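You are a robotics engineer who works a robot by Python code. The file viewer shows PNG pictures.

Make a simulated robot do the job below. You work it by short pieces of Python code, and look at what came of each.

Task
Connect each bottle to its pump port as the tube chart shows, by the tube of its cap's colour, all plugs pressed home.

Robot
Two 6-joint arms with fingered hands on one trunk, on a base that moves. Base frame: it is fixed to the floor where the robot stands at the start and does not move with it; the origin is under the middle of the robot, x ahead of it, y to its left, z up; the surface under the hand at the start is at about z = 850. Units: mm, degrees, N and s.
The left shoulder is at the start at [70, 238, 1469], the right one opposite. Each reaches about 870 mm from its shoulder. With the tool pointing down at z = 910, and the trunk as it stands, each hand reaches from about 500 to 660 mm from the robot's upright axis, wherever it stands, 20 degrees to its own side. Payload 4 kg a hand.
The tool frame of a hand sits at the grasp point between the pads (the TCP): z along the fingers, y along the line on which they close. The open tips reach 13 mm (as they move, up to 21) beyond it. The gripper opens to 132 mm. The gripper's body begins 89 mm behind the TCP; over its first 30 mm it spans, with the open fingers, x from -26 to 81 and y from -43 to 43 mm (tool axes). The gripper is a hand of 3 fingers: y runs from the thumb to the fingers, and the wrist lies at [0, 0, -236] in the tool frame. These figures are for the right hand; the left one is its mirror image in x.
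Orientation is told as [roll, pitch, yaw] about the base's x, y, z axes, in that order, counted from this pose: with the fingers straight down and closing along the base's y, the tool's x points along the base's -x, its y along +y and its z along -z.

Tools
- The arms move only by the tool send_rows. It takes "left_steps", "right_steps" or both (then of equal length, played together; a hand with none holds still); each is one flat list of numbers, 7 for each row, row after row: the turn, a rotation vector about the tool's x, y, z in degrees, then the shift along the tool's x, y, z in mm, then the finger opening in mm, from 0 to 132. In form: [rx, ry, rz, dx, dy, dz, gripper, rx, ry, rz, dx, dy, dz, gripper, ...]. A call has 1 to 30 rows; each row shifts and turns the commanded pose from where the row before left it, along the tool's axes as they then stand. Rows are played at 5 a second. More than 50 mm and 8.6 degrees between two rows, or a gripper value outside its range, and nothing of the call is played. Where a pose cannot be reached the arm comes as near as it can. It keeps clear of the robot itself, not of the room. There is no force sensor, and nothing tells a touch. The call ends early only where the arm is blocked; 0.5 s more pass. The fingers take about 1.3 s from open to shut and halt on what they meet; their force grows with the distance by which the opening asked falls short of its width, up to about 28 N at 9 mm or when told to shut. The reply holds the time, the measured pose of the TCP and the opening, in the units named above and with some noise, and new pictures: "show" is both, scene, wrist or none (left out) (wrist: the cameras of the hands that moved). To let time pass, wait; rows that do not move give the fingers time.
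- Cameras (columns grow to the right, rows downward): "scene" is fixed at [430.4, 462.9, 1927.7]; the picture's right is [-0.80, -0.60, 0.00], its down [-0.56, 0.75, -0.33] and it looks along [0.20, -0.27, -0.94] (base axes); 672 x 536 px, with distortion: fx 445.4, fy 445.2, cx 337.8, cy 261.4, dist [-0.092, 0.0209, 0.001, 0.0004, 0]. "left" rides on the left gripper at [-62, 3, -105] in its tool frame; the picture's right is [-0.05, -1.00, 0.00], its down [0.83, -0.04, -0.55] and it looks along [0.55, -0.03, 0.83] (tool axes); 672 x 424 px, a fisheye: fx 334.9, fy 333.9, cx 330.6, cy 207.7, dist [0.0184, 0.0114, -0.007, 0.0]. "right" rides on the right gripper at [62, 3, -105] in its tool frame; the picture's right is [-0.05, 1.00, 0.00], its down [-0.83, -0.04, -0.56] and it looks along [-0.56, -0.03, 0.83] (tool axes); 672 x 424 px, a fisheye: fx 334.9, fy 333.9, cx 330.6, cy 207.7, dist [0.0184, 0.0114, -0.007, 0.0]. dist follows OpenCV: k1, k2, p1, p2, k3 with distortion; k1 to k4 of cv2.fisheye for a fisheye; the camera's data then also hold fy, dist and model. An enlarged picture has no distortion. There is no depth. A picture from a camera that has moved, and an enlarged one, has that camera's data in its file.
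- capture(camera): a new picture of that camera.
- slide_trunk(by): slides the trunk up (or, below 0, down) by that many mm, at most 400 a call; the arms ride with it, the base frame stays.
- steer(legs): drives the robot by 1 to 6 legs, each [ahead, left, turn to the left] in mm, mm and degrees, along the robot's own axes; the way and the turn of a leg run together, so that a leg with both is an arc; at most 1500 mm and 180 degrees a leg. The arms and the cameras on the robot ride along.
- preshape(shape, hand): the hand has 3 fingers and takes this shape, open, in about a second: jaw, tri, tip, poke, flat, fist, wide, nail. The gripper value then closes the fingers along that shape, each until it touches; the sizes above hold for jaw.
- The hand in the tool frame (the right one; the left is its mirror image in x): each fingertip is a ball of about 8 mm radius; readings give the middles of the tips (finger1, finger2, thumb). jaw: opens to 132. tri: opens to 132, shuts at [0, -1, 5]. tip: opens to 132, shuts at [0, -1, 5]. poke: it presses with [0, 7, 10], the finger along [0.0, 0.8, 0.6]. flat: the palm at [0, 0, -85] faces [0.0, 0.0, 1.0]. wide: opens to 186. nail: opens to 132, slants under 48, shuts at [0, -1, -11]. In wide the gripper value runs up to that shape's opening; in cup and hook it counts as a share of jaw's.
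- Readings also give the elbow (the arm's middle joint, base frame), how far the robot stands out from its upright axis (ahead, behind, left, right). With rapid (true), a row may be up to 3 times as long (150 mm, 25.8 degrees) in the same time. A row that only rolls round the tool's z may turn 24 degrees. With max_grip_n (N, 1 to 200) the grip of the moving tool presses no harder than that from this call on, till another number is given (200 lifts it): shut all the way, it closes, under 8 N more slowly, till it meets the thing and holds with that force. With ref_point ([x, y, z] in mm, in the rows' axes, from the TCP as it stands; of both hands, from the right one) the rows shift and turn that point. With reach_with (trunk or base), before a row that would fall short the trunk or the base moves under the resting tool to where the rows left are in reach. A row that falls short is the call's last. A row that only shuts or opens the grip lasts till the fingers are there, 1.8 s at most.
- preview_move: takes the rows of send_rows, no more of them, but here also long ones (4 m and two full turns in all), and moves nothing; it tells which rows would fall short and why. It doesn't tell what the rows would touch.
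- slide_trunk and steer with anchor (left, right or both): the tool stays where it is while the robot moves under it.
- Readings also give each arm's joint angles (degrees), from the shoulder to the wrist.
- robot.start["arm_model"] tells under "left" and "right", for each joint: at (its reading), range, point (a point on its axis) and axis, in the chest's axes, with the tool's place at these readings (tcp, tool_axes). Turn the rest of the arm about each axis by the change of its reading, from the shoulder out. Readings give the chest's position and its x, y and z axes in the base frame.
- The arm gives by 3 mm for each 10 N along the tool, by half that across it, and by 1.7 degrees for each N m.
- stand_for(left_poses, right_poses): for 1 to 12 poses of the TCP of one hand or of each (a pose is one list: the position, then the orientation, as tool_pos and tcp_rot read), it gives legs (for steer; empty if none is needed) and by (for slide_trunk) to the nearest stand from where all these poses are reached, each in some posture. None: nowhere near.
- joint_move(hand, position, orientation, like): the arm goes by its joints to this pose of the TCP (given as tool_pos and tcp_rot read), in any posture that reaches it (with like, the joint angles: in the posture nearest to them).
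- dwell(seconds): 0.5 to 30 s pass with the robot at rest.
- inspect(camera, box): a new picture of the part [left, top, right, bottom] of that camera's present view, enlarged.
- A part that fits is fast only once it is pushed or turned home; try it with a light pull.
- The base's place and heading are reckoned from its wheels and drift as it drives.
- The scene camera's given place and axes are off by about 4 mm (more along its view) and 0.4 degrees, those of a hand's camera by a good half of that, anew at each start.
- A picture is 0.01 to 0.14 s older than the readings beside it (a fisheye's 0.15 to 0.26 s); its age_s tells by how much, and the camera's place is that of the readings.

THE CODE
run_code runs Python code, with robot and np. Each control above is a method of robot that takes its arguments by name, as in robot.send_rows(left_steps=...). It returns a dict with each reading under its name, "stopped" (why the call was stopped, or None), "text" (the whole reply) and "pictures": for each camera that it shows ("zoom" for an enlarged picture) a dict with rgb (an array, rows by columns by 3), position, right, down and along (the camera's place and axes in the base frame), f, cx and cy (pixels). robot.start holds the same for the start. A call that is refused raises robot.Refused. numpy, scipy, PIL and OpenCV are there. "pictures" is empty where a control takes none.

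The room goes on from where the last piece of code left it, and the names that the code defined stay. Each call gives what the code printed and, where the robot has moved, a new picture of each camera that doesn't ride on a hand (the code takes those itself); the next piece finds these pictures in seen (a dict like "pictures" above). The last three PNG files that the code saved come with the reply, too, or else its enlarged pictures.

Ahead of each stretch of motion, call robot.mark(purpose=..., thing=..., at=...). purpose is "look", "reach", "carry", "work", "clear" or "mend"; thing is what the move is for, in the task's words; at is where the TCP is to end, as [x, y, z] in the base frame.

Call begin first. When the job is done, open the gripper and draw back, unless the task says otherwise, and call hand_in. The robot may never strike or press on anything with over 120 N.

Request:
begin()

```text
The code runs in /workdir/runs/start0.
t: 0.0
left_tool_pos: [414.1, 399.4, 1191.3]
left_tcp_rot: [0.0, 0.0, 0.1]
left_gripper_width: 131.9
left_shape: jaw
left_fingertips: [[-11.8, 74.0, 4.7], [12.1, 74.0, 4.5], [-0.3, -74.1, 4.3]]
left_joint angles: [-26.2, 126.0, 0.0, 118.2, 109.3, -50.2, 119.9]
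left_elbow: [180.6, 496.5, 1625.1]
right_tool_pos: [610.0, -98.6, 1141.1]
right_tcp_rot: [0.0, 0.1, 0.0]
right_gripper_width: 131.7
right_shape: jaw
right_fingertips: [[12.2, 74.1, 4.9], [-11.3, 74.1, 5.4], [-0.5, -75.3, 3.6]]
right_joint angles: [45.7, -17.3, 0.0, 68.0, -13.2, -114.3, -83.0]
right_elbow: [311.1, -143.1, 1277.7]
trunk travel left (down, up): [-914.0, 26.0]
robot x, y, heading: [-1.1, 2.0, 0.1]
stands out: [652.0, 235.0, 578.0, 304.0]
chest position: [4.5, 1.6, 1468.1]
chest axes: [[1.0, 0.0, -0.0028], [0.0, 1.0, -0.0013], [0.0028, 0.0013, 1.0]]
at 0 s; pictures: scene
```

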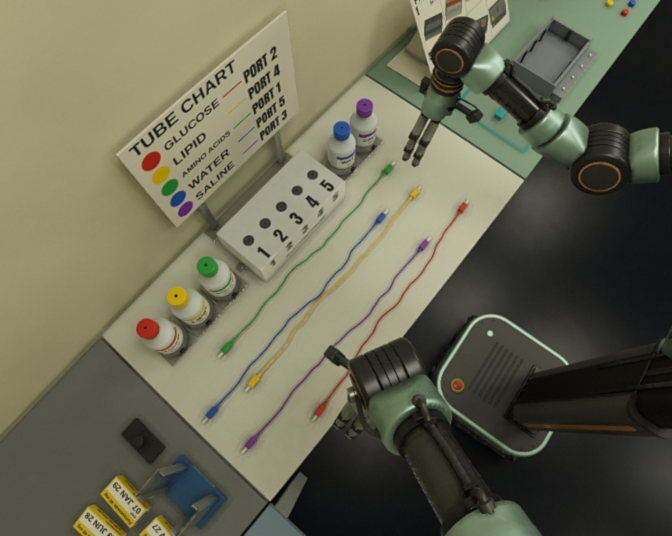

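```python
import json
from PIL import Image
print(robot.start.keys())
print({k:v for k,v in robot.start.items() if k not in('pictures','text')})
for k,p in robot.start['pictures'].items(): print(k,{a:b for a,b in p.items() if a!='rgb'})
r=robot.inspect(camera='scene',box=[100,0,320,230])
print({a:b for a,b in r['pictures']['zoom'].items() if a!='rgb'}, r['pictures']['zoom']['rgb'].shape)
Image.fromarray(r['pictures']['zoom']['rgb']).save('a.png')
r=robot.inspect(camera='scene',box=[200,130,370,290])
Image.fromarray(r['pictures']['zoom']['rgb']).save('b.png')
r=robot.inspect(camera='scene',box=[120,240,280,400])
Image.fromarray(r['pictures']['zoom']['rgb']).save('c.png')
```

```text
dict_keys(['stopped', 'text', 't', 'left_tool_pos', 'left_tcp_rot', 'left_gripper_width', 'left_shape', 'left_fingertips', 'left_joint angles', 'left_elbow', 'right_tool_pos', 'right_tcp_rot', 'right_gripper_width', 'right_shape', 'right_fingertips', 'right_joint angles', 'right_elbow', 'trunk travel left (down, up)', 'robot x, y, heading', 'stands out', 'chest position', 'chest axes', 'pictures', 'arm_model'])
{'stopped': None, 't': 0.0, 'left_tool_pos': [414.1, 399.4, 1191.3], 'left_tcp_rot': [0.0, 0.0, 0.1], 'left_gripper_width': 131.9, 'left_shape': 'jaw', 'left_fingertips': [[-11.8, 74.0, 4.7], [12.1, 74.0, 4.5], [-0.3, -74.1, 4.3]], 'left_joint angles': [-26.2, 126.0, 0.0, 118.2, 109.3, -50.2, 119.9], 'left_elbow': [180.6, 496.5, 1625.1], 'right_tool_pos': [610.0, -98.6, 1141.1], 'right_tcp_rot': [0.0, 0.1, 0.0], 'right_gripper_width': 131.7, 'right_shape': 'jaw', 'right_fingertips': [[12.2, 74.1, 4.9], [-11.3, 74.1, 5.4], [-0.5, -75.3, 3.6]], 'right_joint angles': [45.7, -17.3, 0.0, 68.0, -13.2, -114.3, -83.0], 'right_elbow': [311.1, -143.1, 1277.7], 'trunk travel left (down, up)': [-914.0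, 26.0], 'robot x, y, heading': [-1.1, 2.0, 0.1], 'stands out': [652.0, 235.0, 578.0, 304.0], 'chest position': [4.5, 1.6, 1468.1], 'chest axes': [[1.0, 0.0, -0.0028], [0.0, 1.0, -0.0013], [0.0028, 0.0013, 1.0]], 'arm_model': {'left': {'at': [-26.2, 126.02, 0.0, 118.21, 109.26, -50.18, 119.9], 'range': [[-66.0, 170.0], [-23.0, 147.0], [0.0, 0.0], [2.0, 144.0], [-164.0, 164.0], [-115.0, 115.0], [-172.0, 172.0]], 'point': [[65.9, 166.0, 0.8], [65.9, 235.8, 0.9], [90.7, 313.5, 51.8], [175.5, 494.8, 157.5], [262.6, 477.6, 100.9], [406.3, 395.8, -35.7], [406.6, 395.9, -90.7]], 'axis': [[0.0, -1.0, -0.0013], [0.8985, 0.0006, -0.439], [0.0, 0.0, 0.0], [-0.3551, 0.589, -0.7259], [-0.6698, 0.3815, 0.6371], [-0.4986, -0.8668, -0.0052], [-0.0063, -0.0023, 1.0]], 'slides': [False, False, False, False, False, False, False], 'tcp': [407.8, 396.3, -272.1], 'tool_axes': [[-1.0, 0.0002, -0.0063], [0.0002, 1.0, 0.0023], [0.0063, 0.0023, -1.0]]}, 'right': {'at': [45.69, -17.28, 0.0, 67.99, -13.16, -114.31, -82.96], 'range': [[-66.0, 170.0], [-23.0, 147.0], [0.0, 0.0], [2.0, 144.0], [-164.0, 164.0], [-115.0, 115.0], [-172.0, 172.0]], 'point': [[65.9, -169.8, 0.4], [65.9, -239.6, 0.3], [131.7, -210.9, -63.6], [306.3, -144.1, -191.3], [408.6, -124.6, -175.8], [602.2, -100.9, -86.5], [602.5, -100.8, -141.5]], 'axis': [[0.0, -1.0, -0.0013], [-0.6966, 0.0009, -0.7175], [0.0, 0.0, 0.0], [0.2132, -0.9546, -0.2082], [0.9026, 0.1108, 0.4161], [0.1224, -0.9925, -0.0012], [0.0046, 0.0018, -1.0]], 'slides': [False, False, False, False, False, False, False], 'tcp': [603.3, -100.4, -322.9], 'tool_axes': [[-1.0, 0.0001, -0.0046], [0.0001, 1.0, 0.0018], [0.0046, 0.0018, -1.0]]}}}
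scene {'position': array([ 430.4,  462.9, 1927.7]), 'right': array([-0.8008, -0.599 ,  0.    ]), 'down': array([-0.5644,  0.7546, -0.3347]), 'along': array([ 0.2005, -0.2681, -0.9423]), 'f': 445.4, 'cx': 337.8, 'cy': 261.4, 'fy': 445.2, 'dist': array([-0.092 ,  0.0209,  0.001 ,  0.0004,  0.    ]), 'model': 'radial', 'age_s': 0.039}
right {'position': array([ 547.5,  -94.2, 1245.8]), 'right': array([ 0.0519,  0.9986, -0.0022]), 'down': array([ 0.8308, -0.042 ,  0.555 ]), 'along': array([ 0.5542, -0.0306, -0.8318]), 'f': 334.9, 'cx': 330.6, 'cy': 207.7, 'fy': 333.9, 'dist': array([ 0.0184,  0.0114, -0.007 ,  0.    ]), 'model': 'fisheye', 'age_s': 0.258}
left {'position': array([ 476.2,  404. , 1297.1]), 'right': array([ 0.0522, -0.9987, -0.    ]), 'down': array([-0.8307, -0.0435,  0.5549]), 'along': array([-0.5542, -0.0289, -0.8319]), 'f': 334.9, 'cx': 330.6, 'cy': 207.7, 'fy': 333.9, 'dist': array([ 0.0184,  0.0114, -0.007 ,  0.    ]), 'model': 'fisheye', 'age_s': 0.158}
{'position': array([ 430.4,  462.9, 1927.7]), 'right': array([-0.8008, -0.599 ,  0.    ]), 'down': array([-0.5644,  0.7546, -0.3347]), 'along': array([ 0.2005, -0.2681, -0.9423]), 'f': 973.0, 'cx': 630.7, 'cy': 606.1, 'age_s': 0.039} (538, 672, 3)
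at 0 s; pictures: a.png, b.png, c.png
```

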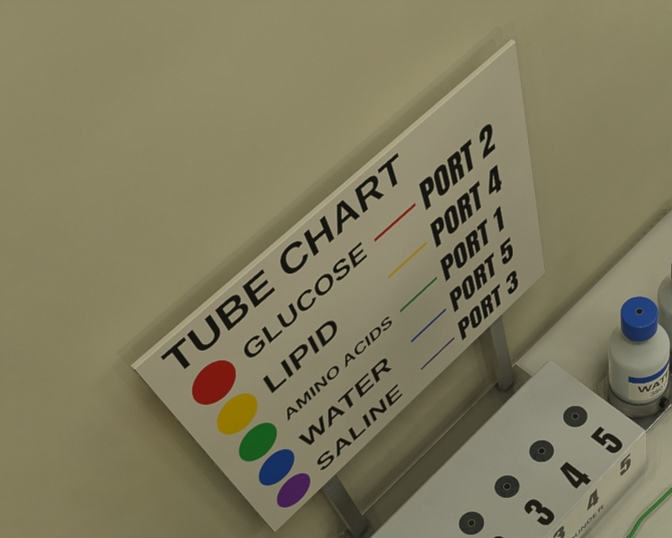

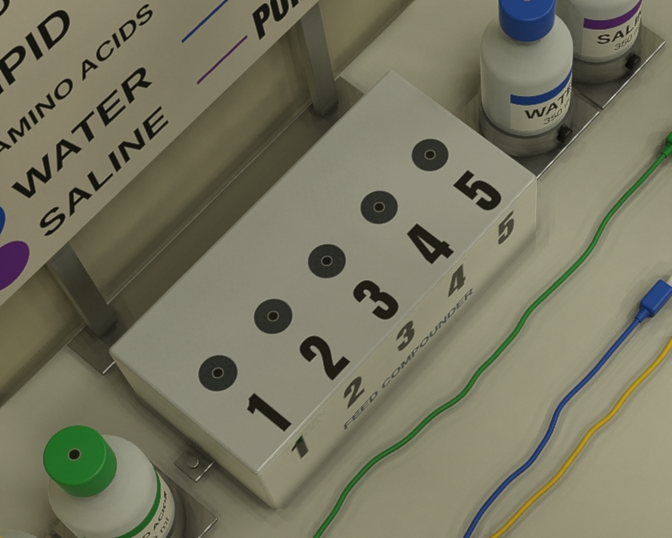

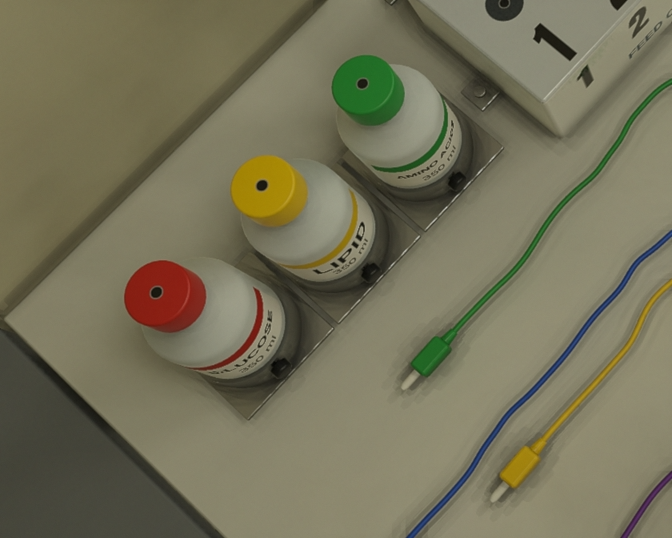

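```python
Image.fromarray(robot.start['pictures']['left']['rgb']).save('a.png')
Image.fromarray(robot.start['pictures']['right']['rgb']).save('b.png')
r=robot.inspect(camera='scene',box=[190,330,330,470])
Image.fromarray(r['pictures']['zoom']['rgb']).save('c.png')
```

```text
at 0 s; pictures: a.png, b.png, c.png
```

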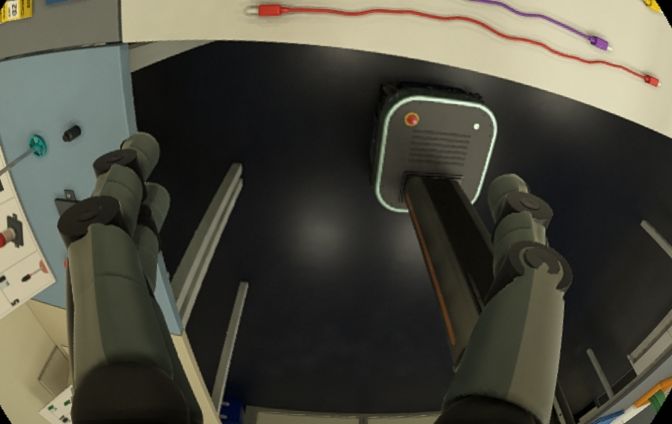

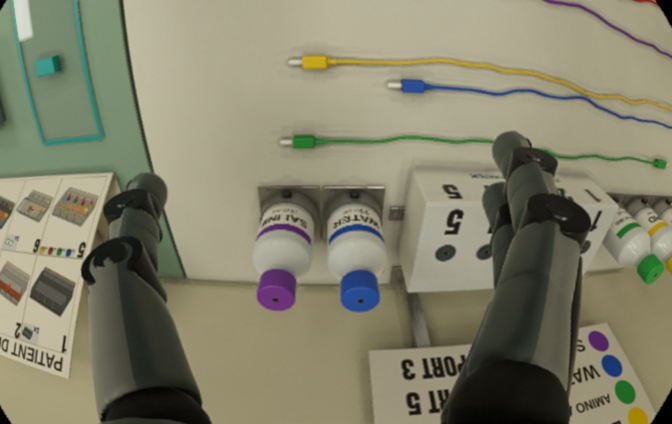

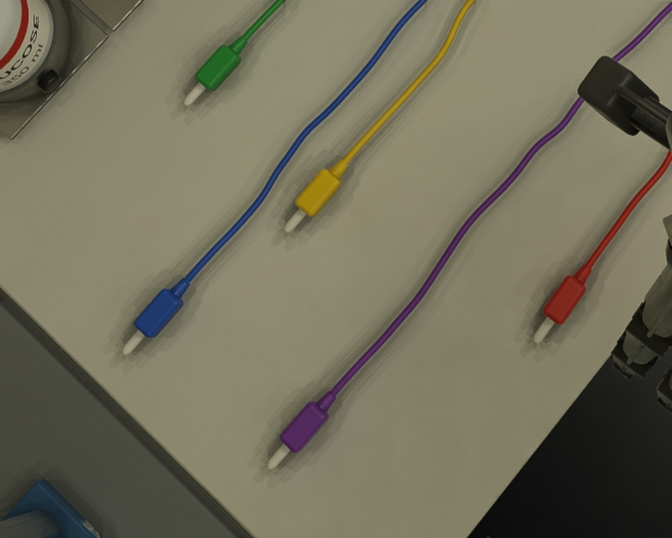

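```python
import cv2, pickle
from scipy.spatial.transform import Rotation as Rot
from scipy.optimize import least_squares
from PIL import ImageDraw
np.set_printoptions(precision=2,suppress=True,linewidth=150)
def camR(p):
    R=np.array([p['right'],p['down'],p['along']],float)
    u,s,v=np.linalg.svd(R); return u@v
def KK(p): return np.array([[p['f'],0,p['cx']],[0,p.get('fy',p['f']),p['cy']],[0,0,1.]])
def ray(p,uv):
    uv=np.array(uv,float).reshape(-1,1,2); K=KK(p)
    m=p.get('model')
    if m=='fisheye': n=cv2.fisheye.undistortPoints(uv,K,np.array(p['dist'],float))
    elif m=='radial': n=cv2.undistortPointsIter(uv,K,np.array(p['dist'],float),None,None,(3,100,1e-9))
    else: n=cv2.undistortPoints(uv,K,None)
    n=n.reshape(-1,2); d=np.c_[n,np.ones(len(n))]@camR(p)
    d/=np.linalg.norm(d,axis=1)[:,None]
    return d[0] if len(d)==1 else d
def proj(p,X):
    X=np.array(X,float).reshape(-1,3); c=(X-p['position'])@camR(p).T; K=KK(p); m=p.get('model')
    if m=='fisheye':
        r=np.hypot(c[:,0],c[:,1]); th=np.arctan2(r,c[:,2]); k=p['dist']
        td=th*(1+k[0]*th**2+k[1]*th**4+k[2]*th**6+k[3]*th**8)
        o=np.c_[K[0,0]*td*c[:,0]/r+K[0,2],K[1,1]*td*c[:,1]/r+K[1,2]]
    else:
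        o=cv2.projectPoints(c,np.zeros(3),np.zeros(3),K,np.array(p['dist'],float) if m=='radial' else None)[0].reshape(-1,2)
    return o[0] if len(o)==1 else o
def onz(p,uv,z):
    d=ray(p,uv); o=np.array(p['position'])
    if d.ndim==1: return o+d*(z-o[2])/d[2]
    return o+d*((z-o[2])/d[:,2])[:,None]
def tri(obs):
    A=np.zeros((3,3)); b=np.zeros(3); L=[]
    for p,uv in obs:
        d=ray(p,uv); M=np.eye(3)-np.outer(d,d); A+=M; b+=M@p['position']; L.append((M,p['position']))
    X=np.linalg.solve(A,b); return X,np.array([np.linalg.norm(M@(X-o)) for M,o in L])
def zoom(cam,box,name=None):
    r=robot.inspect(camera=cam,box=[int(v) for v in box]); p=r['pictures']['zoom']
    if name: Image.fromarray(p['rgb']).save(name)
    return p
S0=robot.start['pictures']['scene']; R0=robot.start['pictures']['right']; L0=robot.start['pictures']['left']
zs1=zoom('scene',[300,85,412,197],'a.png')
zr1=zoom('right',[240,180,500,330],'b.png')
zr2=zoom('right',[270,45,440,160],'c.png')
for z in (zs1,zr1,zr2): print({a:b for a,b in z.items() if a!='rgb'},z['rgb'].shape)
```

```text
{'position': array([ 430.4,  462.9, 1927.7]), 'right': array([-0.8, -0.6,  0. ]), 'down': array([-0.56,  0.75, -0.33]), 'along': array([ 0.2 , -0.27, -0.94]), 'f': 2079.8, 'cx': 249.3, 'cy': 839.2, 'age_s': 0.039} (538, 672, 3)
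{'position': array([ 547.5,  -94.2, 1245.8]), 'right': array([ 0.05,  1.  , -0.  ]), 'down': array([ 0.83, -0.04,  0.56]), 'along': array([ 0.55, -0.03, -0.83]), 'f': 775.3, 'cx': 224.3, 'cy': 208.9, 'age_s': 0.258} (672, 672, 3)
{'position': array([ 547.5,  -94.2, 1245.8]), 'right': array([ 0.05,  1.  , -0.  ]), 'down': array([ 0.83, -0.04,  0.56]), 'along': array([ 0.55, -0.03, -0.83]), 'f': 1190.0, 'cx': 235.4, 'cy': 746.8, 'age_s': 0.258} (672, 672, 3)
at 0 s; pictures: a.png, b.png, c.png
```

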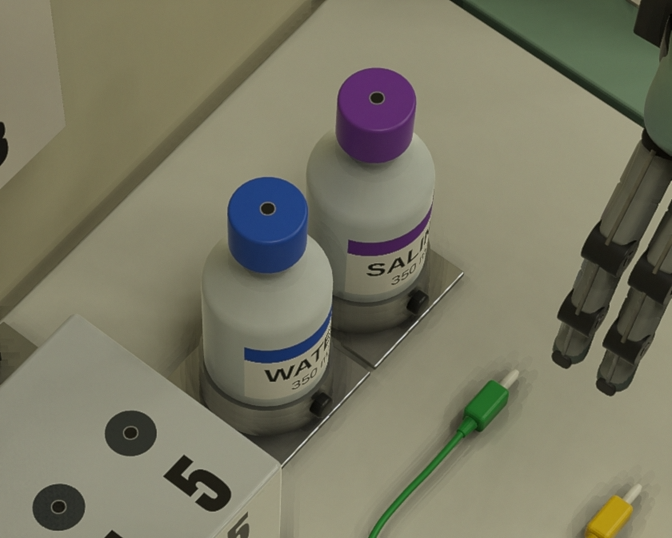

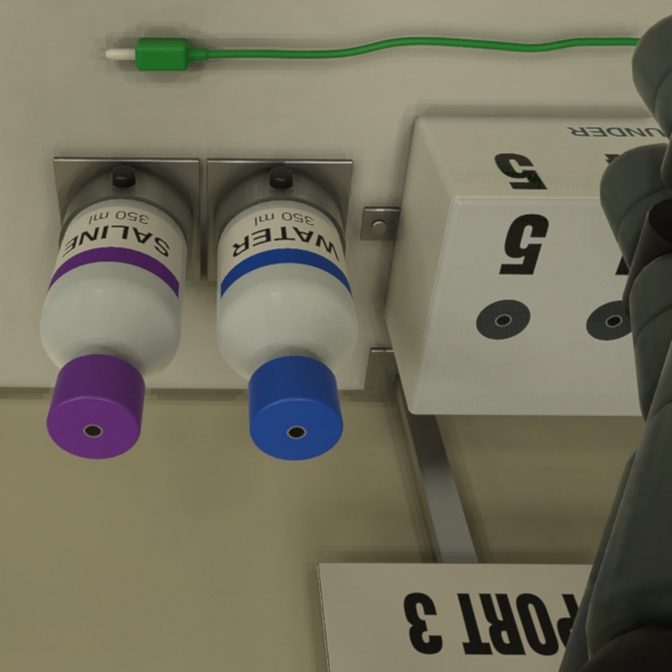

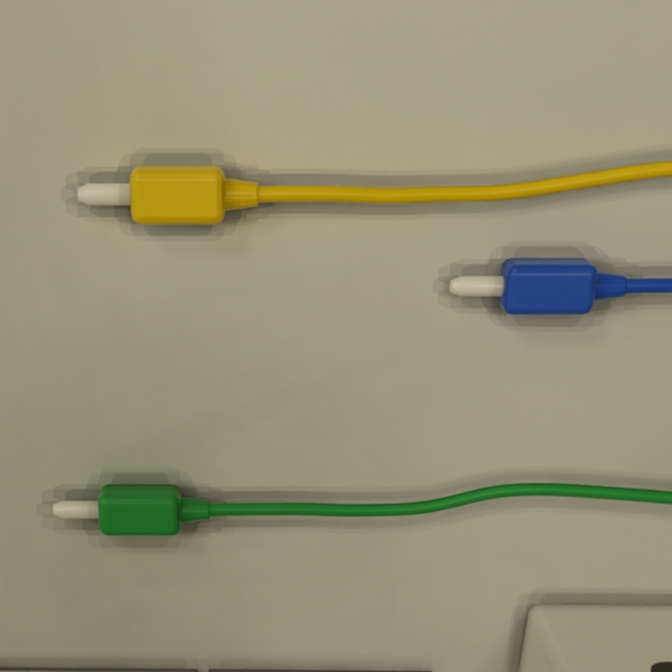

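```python
print('purple cap',tri([(zs1,(376.7,98.3)),(zr1,(92.7,431))]))
print('blue cap',tri([(zs1,(267.8,208.3)),(zr1,(296.6,432.3))]))
print('p5',tri([(zs1,(130.7,433)),(zr1,(503,320.5))]))
print('p4',tri([(zs1,(58.7,507)),(zr1,(613.7,321))]))
print('green tip',tri([(zs1,(516,372)),(zr2,(54,509.5))]))
print('yellow tip',tri([(zs1,(638,487)),(zr2,(79,194))]))
print('plate corner',tri([(zs1,(464,273)),(zr1,(54,157.5))]))
print('pump corner',tri([(zs1,(279,462)),(zr1,(455,198))]))
print('pump corner back',tri([(zs1,(76,315)),(zr1,(409,413))]))
for uv in [(79,194),(131,195),(224,195),(259,194),(177,166),(177,224)]: print(uv,onz(zr2,uv,858))
def ortho(p,z,xr=(330,900),yr=(520,-300),s=1.6):
    ys=np.arange(yr[0],yr[1],-1/s); xs=np.arange(xr[1],xr[0],-1/s)
    Y,X=np.meshgrid(ys,xs); P=np.c_[X.ravel(),Y.ravel(),np.full(X.size,z)]
    uv=proj(p,P).astype(np.float32)
    im=cv2.remap(p['rgb'],uv[:,0].reshape(X.shape),uv[:,1].reshape(X.shape),cv2.INTER_CUBIC)
    im=Image.fromarray(im); d=ImageDraw.Draw(im)
    for y in range(int(np.ceil(yr[1]/100))*100,yr[0],100):
        u=(yr[0]-y)*s; d.line([u,0,u,12],fill='red'); d.text((u+2,12),str(y),fill='red')
    for x in range(int(np.ceil(xr[0]/100))*100,xr[1],100):
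        v=(xr[1]-x)*s; d.line([0,v,12,v],fill='red'); d.text((14,v-5),str(x),fill='red')
    return im
ortho(S0,855).save('a.png')
```

```text
purple cap (array([ 819.31, -169.57, 1015.27]), array([2.98, 2.98]))
blue cap (array([ 823.16,  -78.61, 1016.72]), array([2.85, 2.85]))
p5 (array([829.28,  35.51, 941.9 ]), array([1.85, 1.85]))
p4 (array([832.72,  93.6 , 941.44]), array([1.64, 1.64]))
green tip (array([ 703.02, -165.29,  866.61]), array([2.29, 2.29]))
yellow tip (array([ 604.15, -143.23,  870.47]), array([1.02, 1.02]))
plate corner (array([ 768.42, -206.65,  858.59]), array([3.43, 3.43]))
pump corner (array([753.4 ,   1.98, 941.12]), array([3.21, 3.21]))
pump corner back (array([901.31,  -6.82, 938.24]), array([1.49, 1.49]))
(79, 194) [ 604.97 -144.88  858.  ]
(131, 195) [ 606.04 -129.37  858.  ]
(224, 195) [ 607.48 -101.58  858.  ]
(259, 194) [607.74 -91.11 858.  ]
(177, 166) [ 598.91 -115.    858.  ]
(177, 224) [ 614.8  -116.26  858.  ]
at 0 s; pictures: a.png
```

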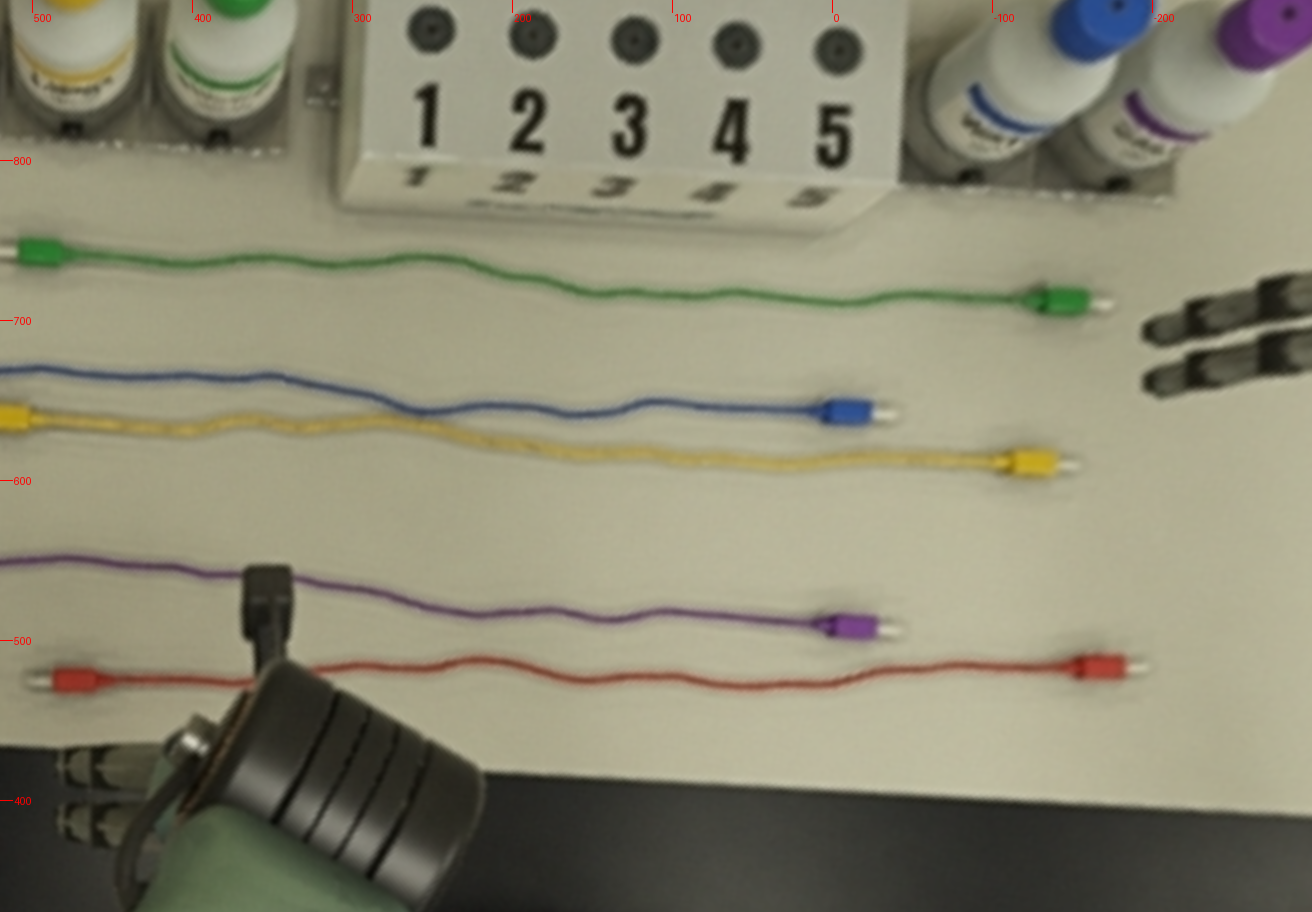

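```python
ortho(S0,856,xr=(330,1100),yr=(800,-330),s=1.1).save('a.png')
zs2=zoom('scene',[125,245,237,357],'b.png')
zs3=zoom('scene',[225,160,337,272],'c.png')
```

```text
at 0 s; pictures: a.png, b.png, c.png
```

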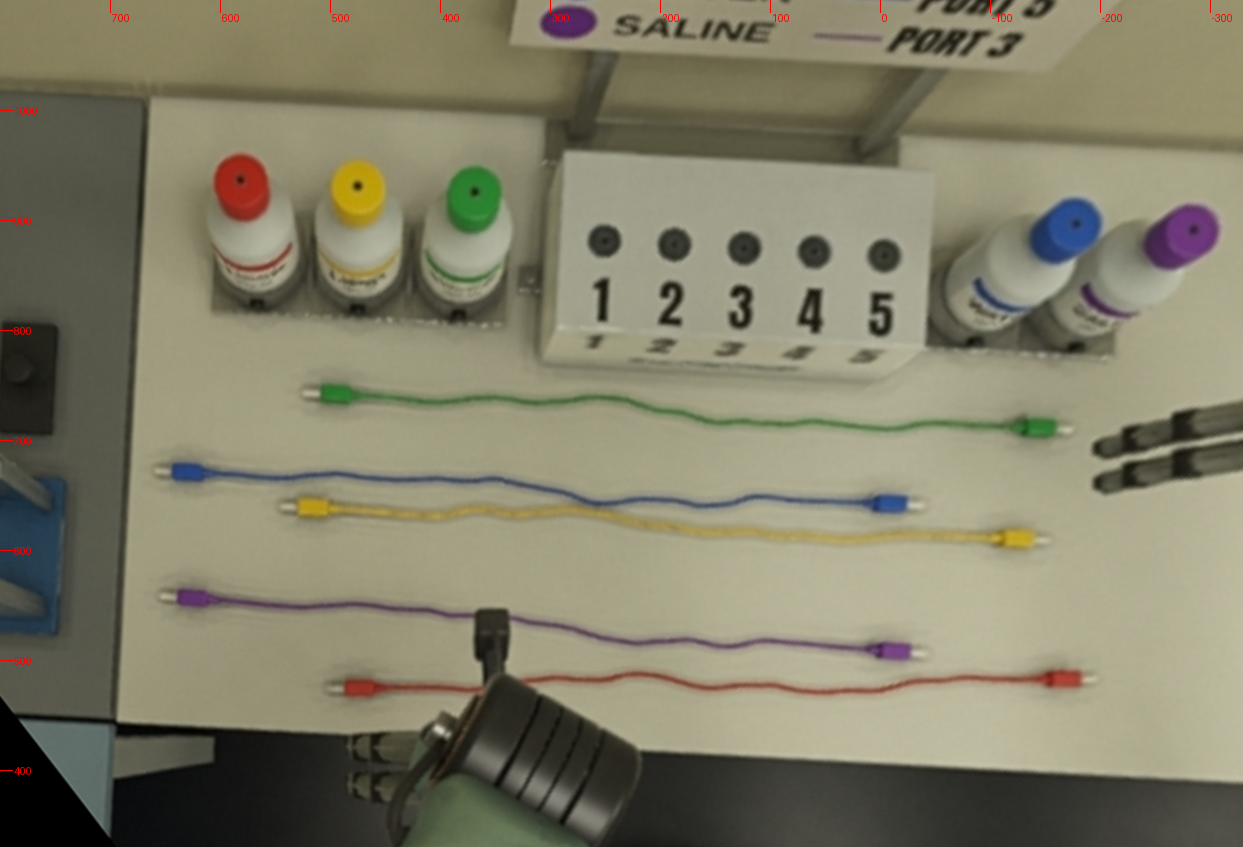

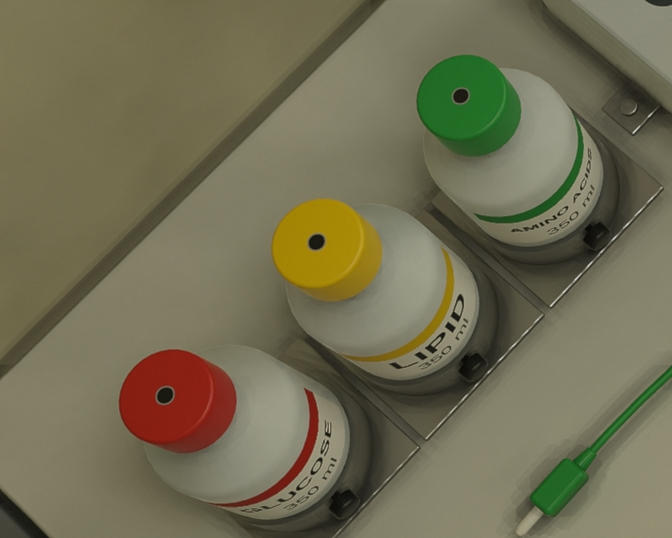

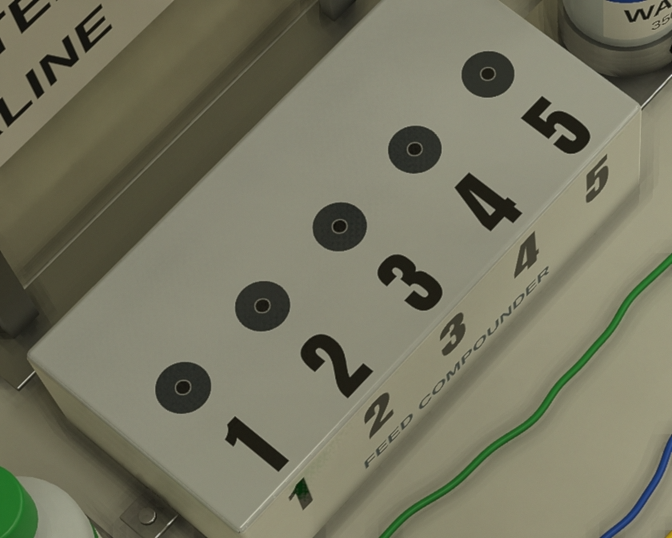

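```python
for n,uv in [('red',(164.7,395.7)),('yellow',(316.5,241.8)),('green',(460.7,95.7))]: print(n,onz(zs2,uv,1015))
for n,uv in [('blue',(267.8,208.3)),('purple',(376.7,98.3))]: print(n,onz(zs1,uv,1015))
for n,uv in [(1,(182.8,387.3)),(2,(262.2,306)),(3,(339.5,226.3)),(4,(414.5,149.3)),(5,(487.7,74))]: print(n,onz(zs3,uv,940))
zs4=zoom('scene',[190,335,325,460],'a.png')
zs5=zoom('scene',[365,150,480,262],'b.png')
zl1=zoom('left',[240,0,330,50],'c.png')
```

```text
red [ 860.27  564.57 1015.  ]
yellow [ 855.55  473.56 1015.  ]
green [ 850.81  382.73 1015.  ]
blue [ 826.17  -82.36 1015.  ]
purple [ 821.29 -173.12 1015.  ]
1 [844.46 267.75 940.  ]
2 [841.24 209.3  940.  ]
3 [838.23 150.55 940.  ]
4 [835.09  92.1  940.  ]
5 [832.01  33.42 940.  ]
at 0 s; pictures: a.png, b.png, c.png
```

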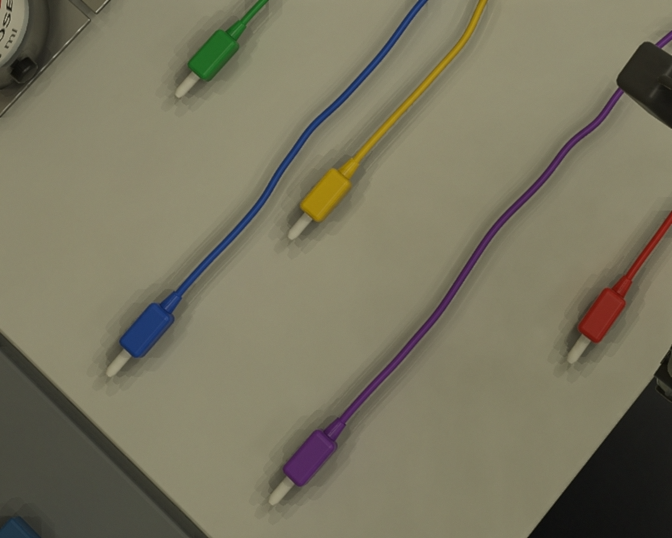

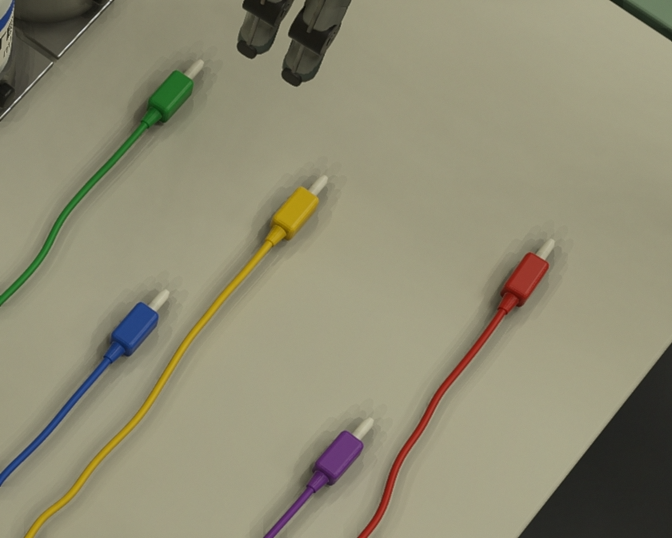

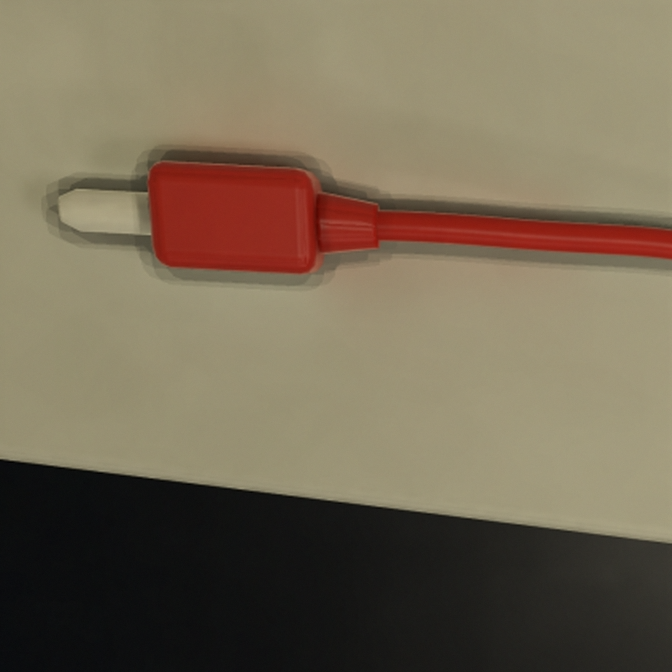

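```python
PL={}
for n,tip,rel in [('green',(178,96),(243,23)),('yellow',(291.5,237.5),(356,161)),('blue',(109.5,375),(179,294)),('purple',(272.5,503),(342,420)),('red',(571,361.5),(628,278))]:
    a=onz(zs4,tip,858); b=onz(zs4,rel,858); PL[n,'left']=(a,b); print(n,'L',a,b,np.linalg.norm(a-b),np.degrees(np.arctan2(*(a-b)[[1,0]])))
for n,tip,rel in [('green',(201,62),(145,125)),('yellow',(325,178),(270,243)),('blue',(166,292),(109,358)),('purple',(371,420),(311,489)),('red',(552,241),(503,311))]:
    a=onz(zs5,tip,858); b=onz(zs5,rel,858); PL[n,'right']=(a,b); print(n,'R',a,b,np.linalg.norm(a-b),np.degrees(np.arctan2(*(a-b)[[1,0]])))
print('red L tip',tri([(zs4,(571,361.5)),(zl1,(58,210))]), tri([(zs4,(628,278)),(zl1,(378,225))]))
robot.mark(purpose='reach',thing='green tube plugs',at=[710,-145,862])
r=robot.preshape(shape='tip',hand='right'); print(r['text'])
r=robot.preshape(shape='tip',hand='left'); print(r['left_fingertips'])
c=robot.capture(camera='right'); Image.fromarray(c['pictures']['right']['rgb']).save('a.png')
zoom('scene',[385,60,495,170],'b.png');
```

```text
green L [740.54 524.71 858.  ] [738.35 470.93 858.  ] 53.826825370388256 87.6723721685126
yellow L [637.41 544.86 858.  ] [635.42 491.38 858.  ] 53.51861762862471 87.8660442158931
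blue L [669.74 659.08 858.  ] [667.6  604.96 858.  ] 54.16261824409107 87.73315624713067
purple L [556.31 654.32 858.  ] [553.31 600.54 858.  ] 53.86585112084229 86.80735067984114
red L [472.27 502.72 858.  ] [473.7  449.38 858.  ] 53.363852517818046 91.53633962902498
green R [ 707.4  -171.88  858.  ] [ 709.62 -117.58  858.  ] 54.33847769070957 -92.34017757921208
yellow R [ 606.96 -151.02  858.  ] [609.1  -97.36 858.  ] 53.698805103691456 -92.28211914757499
blue R [638.87 -36.64 858.  ] [641.15  15.82 858.  ] 52.509620747652775 -92.48323769587775
purple R [504.11 -40.05 858.  ] [508.2   13.75 858.  ] 53.94997061630305 -94.34468693493493
red R [ 481.51 -194.38  858.  ] [ 480.73 -140.19  858.  ] 54.193720931672175 -89.17545502657138
red L tip (array([472.55, 501.95, 887.22]), array([1.45, 1.45])) (array([473.45, 450.25, 894.28]), array([1.28, 1.28]))
t: 0.9
left_tool_pos: [414.3, 399.2, 1191.0]
left_tcp_rot: [-0.1, 0.0, 0.1]
left_gripper_width: 131.9
left_shape: jaw
left_fingertips: [[-11.8, 74.0, 4.7], [12.1, 74.0, 4.5], [-0.3, -74.1, 4.3]]
left_joint angles: [-26.4, 126.2, 0.0, 118.1, 109.5, -50.0, 119.7]
left_elbow: [180.4, 498.0, 1625.3]
right_tool_pos: [609.9, -98.5, 1141.2]
right_tcp_rot: [-0.1, 0.1, 0.0]
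right_gripper_width: 131.7
right_shape: tip
right_fingertips: [[12.2, 74.1, 4.9], [-11.3, 74.1, 5.4], [-0.5, -75.3, 3.6]]
right_joint angles: [45.7, -17.3, 0.0, 67.9, -13.2, -114.4, -83.0]
right_elbow: [311.1, -143.1, 1277.7]
trunk travel left (down, up): [-914.0, 26.0]
robot x, y, heading: [-1.1, 2.0, 0.1]
stands out: [652.0, 235.0, 577.0, 304.0]
chest position: [4.5, 1.6, 1468.1]
chest axes: [[1.0, 0.0, -0.0028], [0.0, 1.0, -0.0013], [0.0028, 0.0013, 1.0]]
[[-11.8, 74.0, 4.7], [12.1, 74.0, 4.5], [-0.3, -74.1, 4.3]]
at 2 s; pictures: scene, a.png, b.png
```

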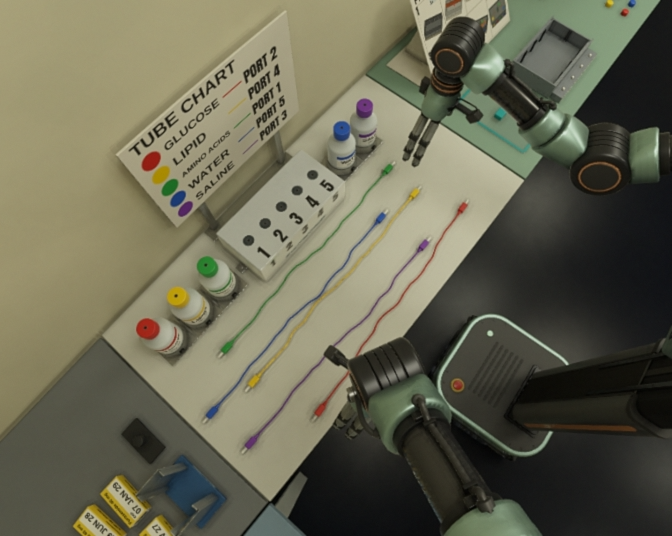

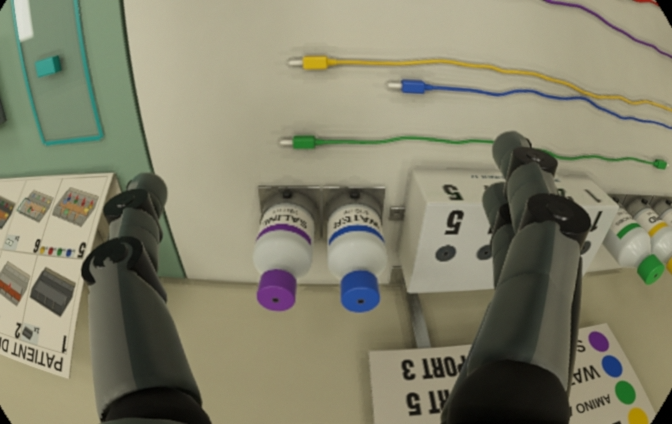

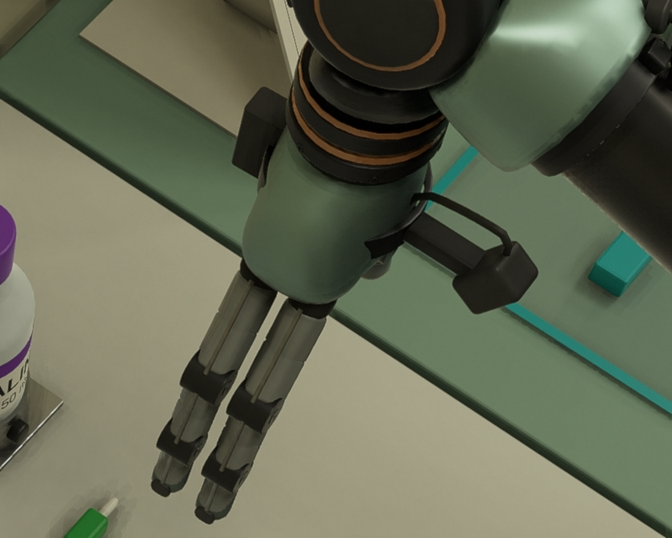

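```python
AM=robot.start['arm_model']
R0m=np.diag([-1.,1,-1])
def rpy2R(r): return Rot.from_euler('xyz',r,degrees=True).as_matrix()@R0m
def R2rpy(R): return Rot.from_matrix(R@R0m.T).as_euler('xyz',degrees=True)
ACT=[0,1,3,4,5,6]
def rotm(a,t):
    K=np.array([[0,-a[2],a[1]],[a[2],0,-a[0]],[-a[1],a[0],0]]); return np.eye(3)+np.sin(t)*K+(1-np.cos(t))*K@K
MOD={}
for h in AM:
    m=AM[h]; ax=np.array(m['axis']); 
    for i in ACT: ax[i]/=np.linalg.norm(ax[i])
    T=np.array(m['tool_axes']).T; u,s,v=np.linalg.svd(T)
    MOD[h]=dict(at=np.array(m['at']),ax=ax,pt=np.array(m['point']),tcp=np.array(m['tcp']),T=u@v,rg=np.array(m['range']))
def fk(h,q,full=False):
    m=MOD[h]; R=np.eye(3); t=np.zeros(3); pts=[]; axs=[]
    for i in ACT:
        pts.append(R@m['pt'][i]+t); axs.append(R@m['ax'][i])
        Ri=rotm(m['ax'][i],np.radians(q[i]-m['at'][i])); ti=m['pt'][i]-Ri@m['pt'][i]
        t=R@ti+t; R=R@Ri
    if full: return R@m['tcp']+t,R@m['T'],np.array(pts),np.array(axs)
    return R@m['tcp']+t,R@m['T']
def ik(h,p,R,q0,n=60):
    q=np.array(q0,float); rg=MOD[h]['rg']
    for it in range(n):
        pp,RR,pts,axs=fk(h,q,True)
        e=np.r_[p-pp,200*Rot.from_matrix(R@RR.T).as_rotvec()]
        if np.linalg.norm(e)<0.05: break
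        J=np.r_[np.cross(axs,pp-pts).T,200*axs.T]
        dq=np.degrees(np.linalg.solve(J.T@J+25*np.eye(6),J.T@e)); mx=np.abs(dq).max()
        if mx>20: dq*=20/mx
        q[ACT]+=dq; q=np.clip(q,rg[:,0],rg[:,1])
    return q,np.linalg.norm(e)
def margin(h,q):
    rg=MOD[h]['rg']; return np.min(np.minimum(q-rg[:,0],rg[:,1]-q)[ACT])
rng=np.random.default_rng(0)
def allik(h,p,R,n=25):
    S=[]; rg=MOD[h]['rg']
    for k in range(n):
        q,e=ik(h,p,R,rng.uniform(rg[:,0],rg[:,1]))
        if e<0.5 and not any(np.abs(q-s).max()<3 for s in S): S.append(q)
    return S
def tochest(p,R,base):  # base=(x,y,heading,chest z)
    Rz=Rot.from_euler('z',base[2],degrees=True).as_matrix()
    return Rz.T@(np.array(p)-[base[0],base[1],base[3]])-[5.6,0,0],Rz.T@R
def toolR(h,z,camdir):
    z=np.array(z,float); z/=np.linalg.norm(z); c=np.array(camdir,float); c-=z*(c@z); c/=np.linalg.norm(c)
    x=c if h=='right' else -c
    return np.c_[x,np.cross(z,x),z]
def hv(a): return np.array([np.cos(np.radians(a)),np.sin(np.radians(a)),0])
UP=np.array([0,0,1.])
def graspR(h,az,a,cam=1):  # az: direction of the pin; cam=1 camera on the pin's side
    d=hv(az); return toolR(h,d*np.sin(np.radians(a))-UP*np.cos(np.radians(a)),cam*d)
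def insR(h,az,a,cam=1):  # az: horizontal direction of the fingers
    d=hv(az); return toolR(h,d*np.cos(np.radians(a))-UP*np.sin(np.radians(a)),-cam*UP)
base=(150,200,0,1350)
for cam in (1,-1):
  for a in (0,40):
    print('cam',cam,'a',a)
    for h,pg,az,pi,azi in [('left',[740,495,860],88,[851,383,1030],-30),('right',[708,-142,860],-92,[844,268,955],30)]:
        print(h,'grasp',[q.round() for q in allik(h,*tochest(pg,graspR(h,az,a,cam),base))])
        print(h,'ins',[q.round() for q in allik(h,*tochest(pi,insR(h,azi,a,cam),base))])
```

```text
cam 1 a 0
left grasp []
left ins [array([ 15.,   9.,   0.,  77., -84.,  32.,   3.])]
right grasp []
right ins [array([ 21., -20.,   0.,  48., -62.,  24., -50.]), array([ 21., -20.,   0.,  48., 118., -24., 130.])]
cam 1 a 40
left grasp [array([ 35., -10.,   0.,  47., 132.,  87.,   8.]), array([  35.,  -10.,    0.,   47.,  -48.,  -87., -172.])]
left ins [array([  27.,    6.,    0.,   87., -150.,   70.,   61.]), array([  27.,    6.,    0.,   87.,   30.,  -70., -119.])]
right grasp [array([ 28.,  -6.,   0.,  59., 135.,  91.,   5.])]
right ins []
cam -1 a 0
left grasp [array([ 34.,   7.,   0.,  60.,   6., -94.,  -5.])]
left ins [array([ 15.,   9.,   0.,  77.,  96., -32.,   3.])]
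right grasp [array([ 27.,  13.,   0.,  69.,  11., -97.,  -3.])]
right ins [array([ 21., -20.,   0.,  48., 118., -24., -50.]), array([ 21., -20.,   0.,  48., -62.,  24., 130.])]
cam -1 a 40
left grasp [array([ 35., -10.,   0.,  47., -48., -87.,   8.]), array([  35.,  -10.,    0.,   47.,  132.,   87., -172.])]
left ins [array([  27.,    6.,    0.,   87., -150.,   70., -119.]), array([ 27.,   6.,   0.,  87.,  30., -70.,  61.])]
right grasp [array([ 28.,  -6.,   0.,  59., -45., -91.,   5.])]
right ins []
at 2 s; pictures: none, as the robot has not moved
```

```python
SOCK={'red':[860.3,564.6,1015],'yellow':[855.6,473.6,1015],'green':[850.8,382.7,1015],'blue':[826.2,-82.4,1015],'purple':[821.3,-173.1,1015],
 1:[844.5,267.8,940],2:[841.2,209.3,940],3:[838.2,150.6,940],4:[835.1,92.1,940],5:[832,33.4,940]}
SOCK={k:np.array(v,float) for k,v in SOCK.items()}
JOB={'green':('green',1),'blue':(5,'blue'),'yellow':('yellow',4),'purple':(3,'purple'),'red':('red',2)}
def plugc(n,h,back=32):
    a,b=PL[n,h]; d=(a-b)/np.linalg.norm(a-b); return a-back*d,np.degrees(np.arctan2(d[1],d[0]))
qg=np.array([30,5,0,65,0,-95,0.]); qi={'left':np.array([15,9,0,77,96,-32,3.]),'right':np.array([15,9,0,77,96,-32,3.])}
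def sc(h,p,R,base,q0):
    q,e=ik(h,*tochest(p,R,base),q0,30)
    return (min(margin(h,q),q[3]-25) if e<0.5 else -50),q
a=15
for cz in (1468,1400,1340):
  print('chest',cz)
  for n in JOB:
    out=[]
    for bx in (0,80,150):
      ok=[];oi=[]
      for by in range(-100,500,50):
        b=(bx,by,0,cz); m=[];mi=[]
        for h,s,azi in zip(('left','right'),JOB[n],(-30,30)):
            p,az=plugc(n,h); m.append(sc(h,p,graspR(h,az,a,-1),b,qg)[0])
            mi.append(sc(h,SOCK[s]+[0,0,30],insR(h,azi,a,-1),b,qi[h])[0])
        if min(m)>4: ok.append(by)
        if min(mi)>4: oi.append(by)
      out.append(f"x{bx}: g{(ok[0],ok[-1]) if ok else None} i{(oi[0],oi[-1]) if oi else None}")
    print(' ',n,out)
```

```text
chest 1468
  green ['x0: gNone iNone', 'x80: gNone iNone', 'x150: gNone i(250, 400)']
  blue ['x0: gNone iNone', 'x80: gNone iNone', 'x150: g(150, 450) i(-100, 100)']
  yellow ['x0: gNone iNone', 'x80: g(100, 350) iNone', 'x150: g(50, 350) i(100, 400)']
  purple ['x0: g(200, 450) iNone', 'x80: g(200, 450) iNone', 'x150: g(200, 450) i(-100, 200)']
  red ['x0: g(0, 300) iNone', 'x80: g(50, 300) iNone', 'x150: g(50, 250) i(200, 450)']
chest 1400
  green ['x0: gNone iNone', 'x80: gNone i(300, 400)', 'x150: g(50, 350) i(250, 400)']
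  blue ['x0: gNone iNone', 'x80: g(150, 450) i(-100, 50)', 'x150: g(200, 450) i(-50, 50)']
  yellow ['x0: gNone iNone', 'x80: g(50, 350) i(150, 350)', 'x150: g(100, 350) i(100, 450)']
  purple ['x0: g(150, 450) iNone', 'x80: g(200, 450) i(-100, 150)', 'x150: g(250, 400) i(-100, 150)']
  red ['x0: g(50, 300) iNone', 'x80: g(50, 250) i(250, 450)', 'x150: g(100, 250) i(200, 450)']
chest 1340
  green ['x0: gNone iNone', 'x80: gNone i(250, 400)', 'x150: g(50, 350) i(300, 350)']
  blue ['x0: gNone iNone', 'x80: g(150, 450) i(-100, 50)', 'x150: g(200, 450) i(-50, 0)']
  yellow ['x0: g(100, 300) iNone', 'x80: g(50, 350) i(100, 450)', 'x150: g(100, 300) i(100, 450)']
  purple ['x0: g(200, 450) iNone', 'x80: g(200, 400) i(-100, 200)', 'x150: g(250, 400) i(-100, 150)']
  red ['x0: g(50, 250) iNone', 'x80: g(100, 250) i(200, 450)', 'x150: g(100, 200) i(200, 450)']
at 2 s; pictures: none, as the robot has not moved
```

```python
ST={}
def upd(r):
    ST.update({k:v for k,v in r.items() if k not in('pictures',)}); 
    if r.get('stopped'): print('STOPPED:',r['stopped'])
    return r
def pose(h,r=None):
    r=r or ST; return np.array(r[h+'_tool_pos'],float),rpy2R(r[h+'_tcp_rot'])
def show():
    for h in('left','right'): print(h,ST[h+'_tool_pos'],ST[h+'_tcp_rot'],'w',ST[h+'_gripper_width'],'q',ST[h+'_joint angles'],ST[h+'_fingertips'])
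    print('t',ST['t'],'base',ST['robot x, y, heading'],'chest',ST['chest position'])
robot.mark(purpose='reach',thing='green tube plugs',at=[739,493,862])
r=upd(robot.steer(legs=[[140,298,0]])); show()
r=upd(robot.slide_trunk(by=-70)); show()
```

```text
left [553.9, 697.1, 1192.7] [-0.1, 0.1, 0.2] w 131.9 q [-26.2, 126.0, 0.0, 118.2, 109.4, -50.3, 119.8] [[-11.8, 74.0, 4.7], [12.1, 74.0, 4.5], [-0.3, -74.1, 4.3]]
right [749.5, 200.2, 1142.2] [-0.1, 0.1, 0.1] w 131.7 q [45.7, -17.3, 0.0, 68.0, -13.2, -114.4, -83.0] [[12.2, 74.1, 4.9], [-11.3, 74.1, 5.4], [-0.5, -75.3, 3.6]]
t 4.6 base [138.0, 296.3, 0.3] chest [143.9, 298.0, 1468.0]
left [553.1, 696.1, 1122.8] [-0.1, 0.0, 0.1] w 131.9 q [-26.2, 125.8, 0.0, 118.2, 109.2, -50.3, 119.8] [[-11.8, 74.0, 4.7], [12.1, 74.0, 4.5], [-0.3, -74.1, 4.3]]
right [750.0, 199.9, 1072.2] [-0.1, 0.1, 0.1] w 131.7 q [45.8, -17.3, 0.0, 67.9, -13.2, -114.3, -83.0] [[12.2, 74.1, 4.9], [-11.3, 74.1, 5.4], [-0.5, -75.3, 3.6]]
t 6.0 base [138.0, 296.2, 0.3] chest [144.0, 299.4, 1399.5]
at 6 s; pictures: scene
```

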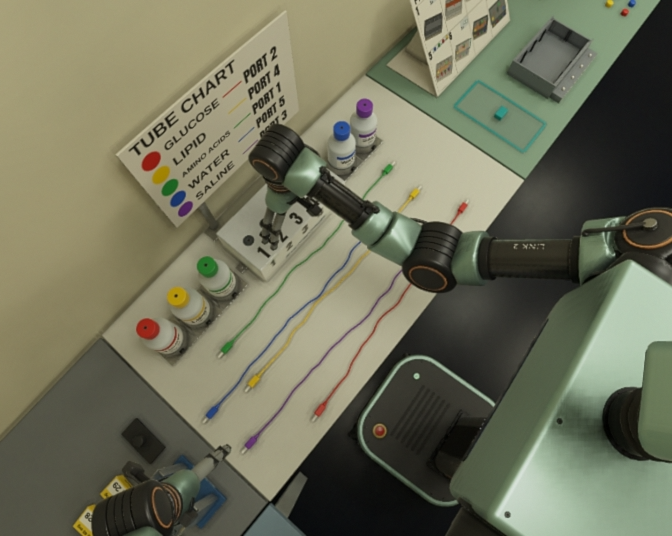

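```python
def cap(cam,name=None):
    r=robot.capture(camera=cam); p=r['pictures'][cam]
    if name: Image.fromarray(p['rgb']).save(name)
    return p,r
p,r=cap('right','a.png'); print(r.keys()); print(r['text'])
P=[];D=[]
for i in range(6):
    p,r=cap('right'); P.append(p['position']); D.append(np.r_[p['along'],p['right']]*1000)
print(np.array(P)); print(np.array(D))
print(proj(p,[SOCK[k] for k in (1,2,3,4,5,'green','blue')]))
pl,r=cap('left','b.png')
```

```text
dict_keys(['stopped', 'text', 'taken', 'pictures'])
taken
[[ 687.8  202.3 1177.5]
 [ 687.8  202.3 1177.5]
 [ 687.8  202.3 1177.5]
 [ 687.8  202.3 1177.5]
 [ 687.8  202.3 1177.5]
 [ 687.8  202.3 1177.5]]
[[ 553.2  -27.3 -832.5   49.7  998.8    0.3]
 [ 553.2  -27.3 -832.5   49.7  998.8    0.3]
 [ 553.2  -27.3 -832.5   49.7  998.8    0.3]
 [ 553.2  -27.3 -832.5   49.7  998.8    0.3]
 [ 553.2  -27.3 -832.5   49.7  998.8    0.3]
 [ 553.2  -27.3 -832.5   49.7  998.8    0.3]]
[[415.5  203.1 ]
 [347.83 202.63]
 [278.54 202.6 ]
 [213.34 202.59]
 [155.42 202.7 ]
 [568.48 255.61]
 [ 24.29 248.32]]
at 6 s; pictures: a.png, b.png
```

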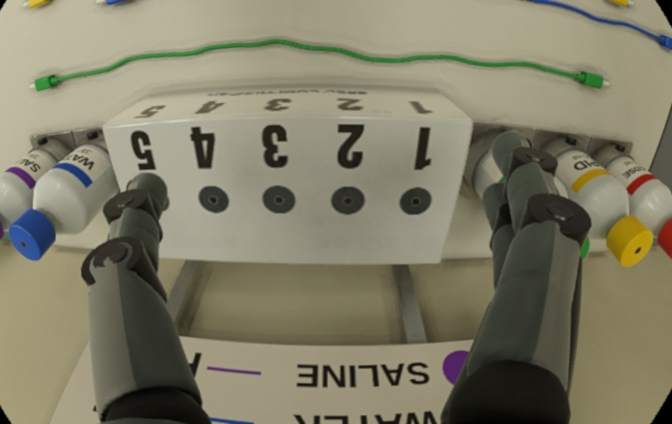

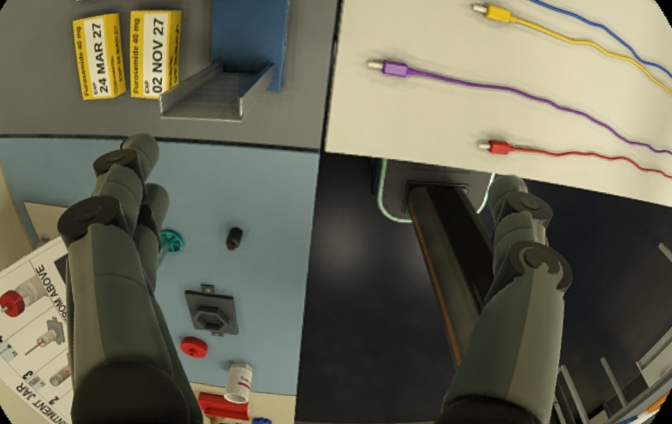

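```python
zr3=zoom('right',[190,120,440,260],'a.png')
zr4=zoom('right',[385,170,445,230],'b.png')
zl2=zoom('left',[360,0,530,170],'c.png')
zr5=zoom('right',[560,50,672,280]); zr6=zoom('right',[0,50,110,280])
```

```text
at 6 s; pictures: a.png, b.png, c.png
```

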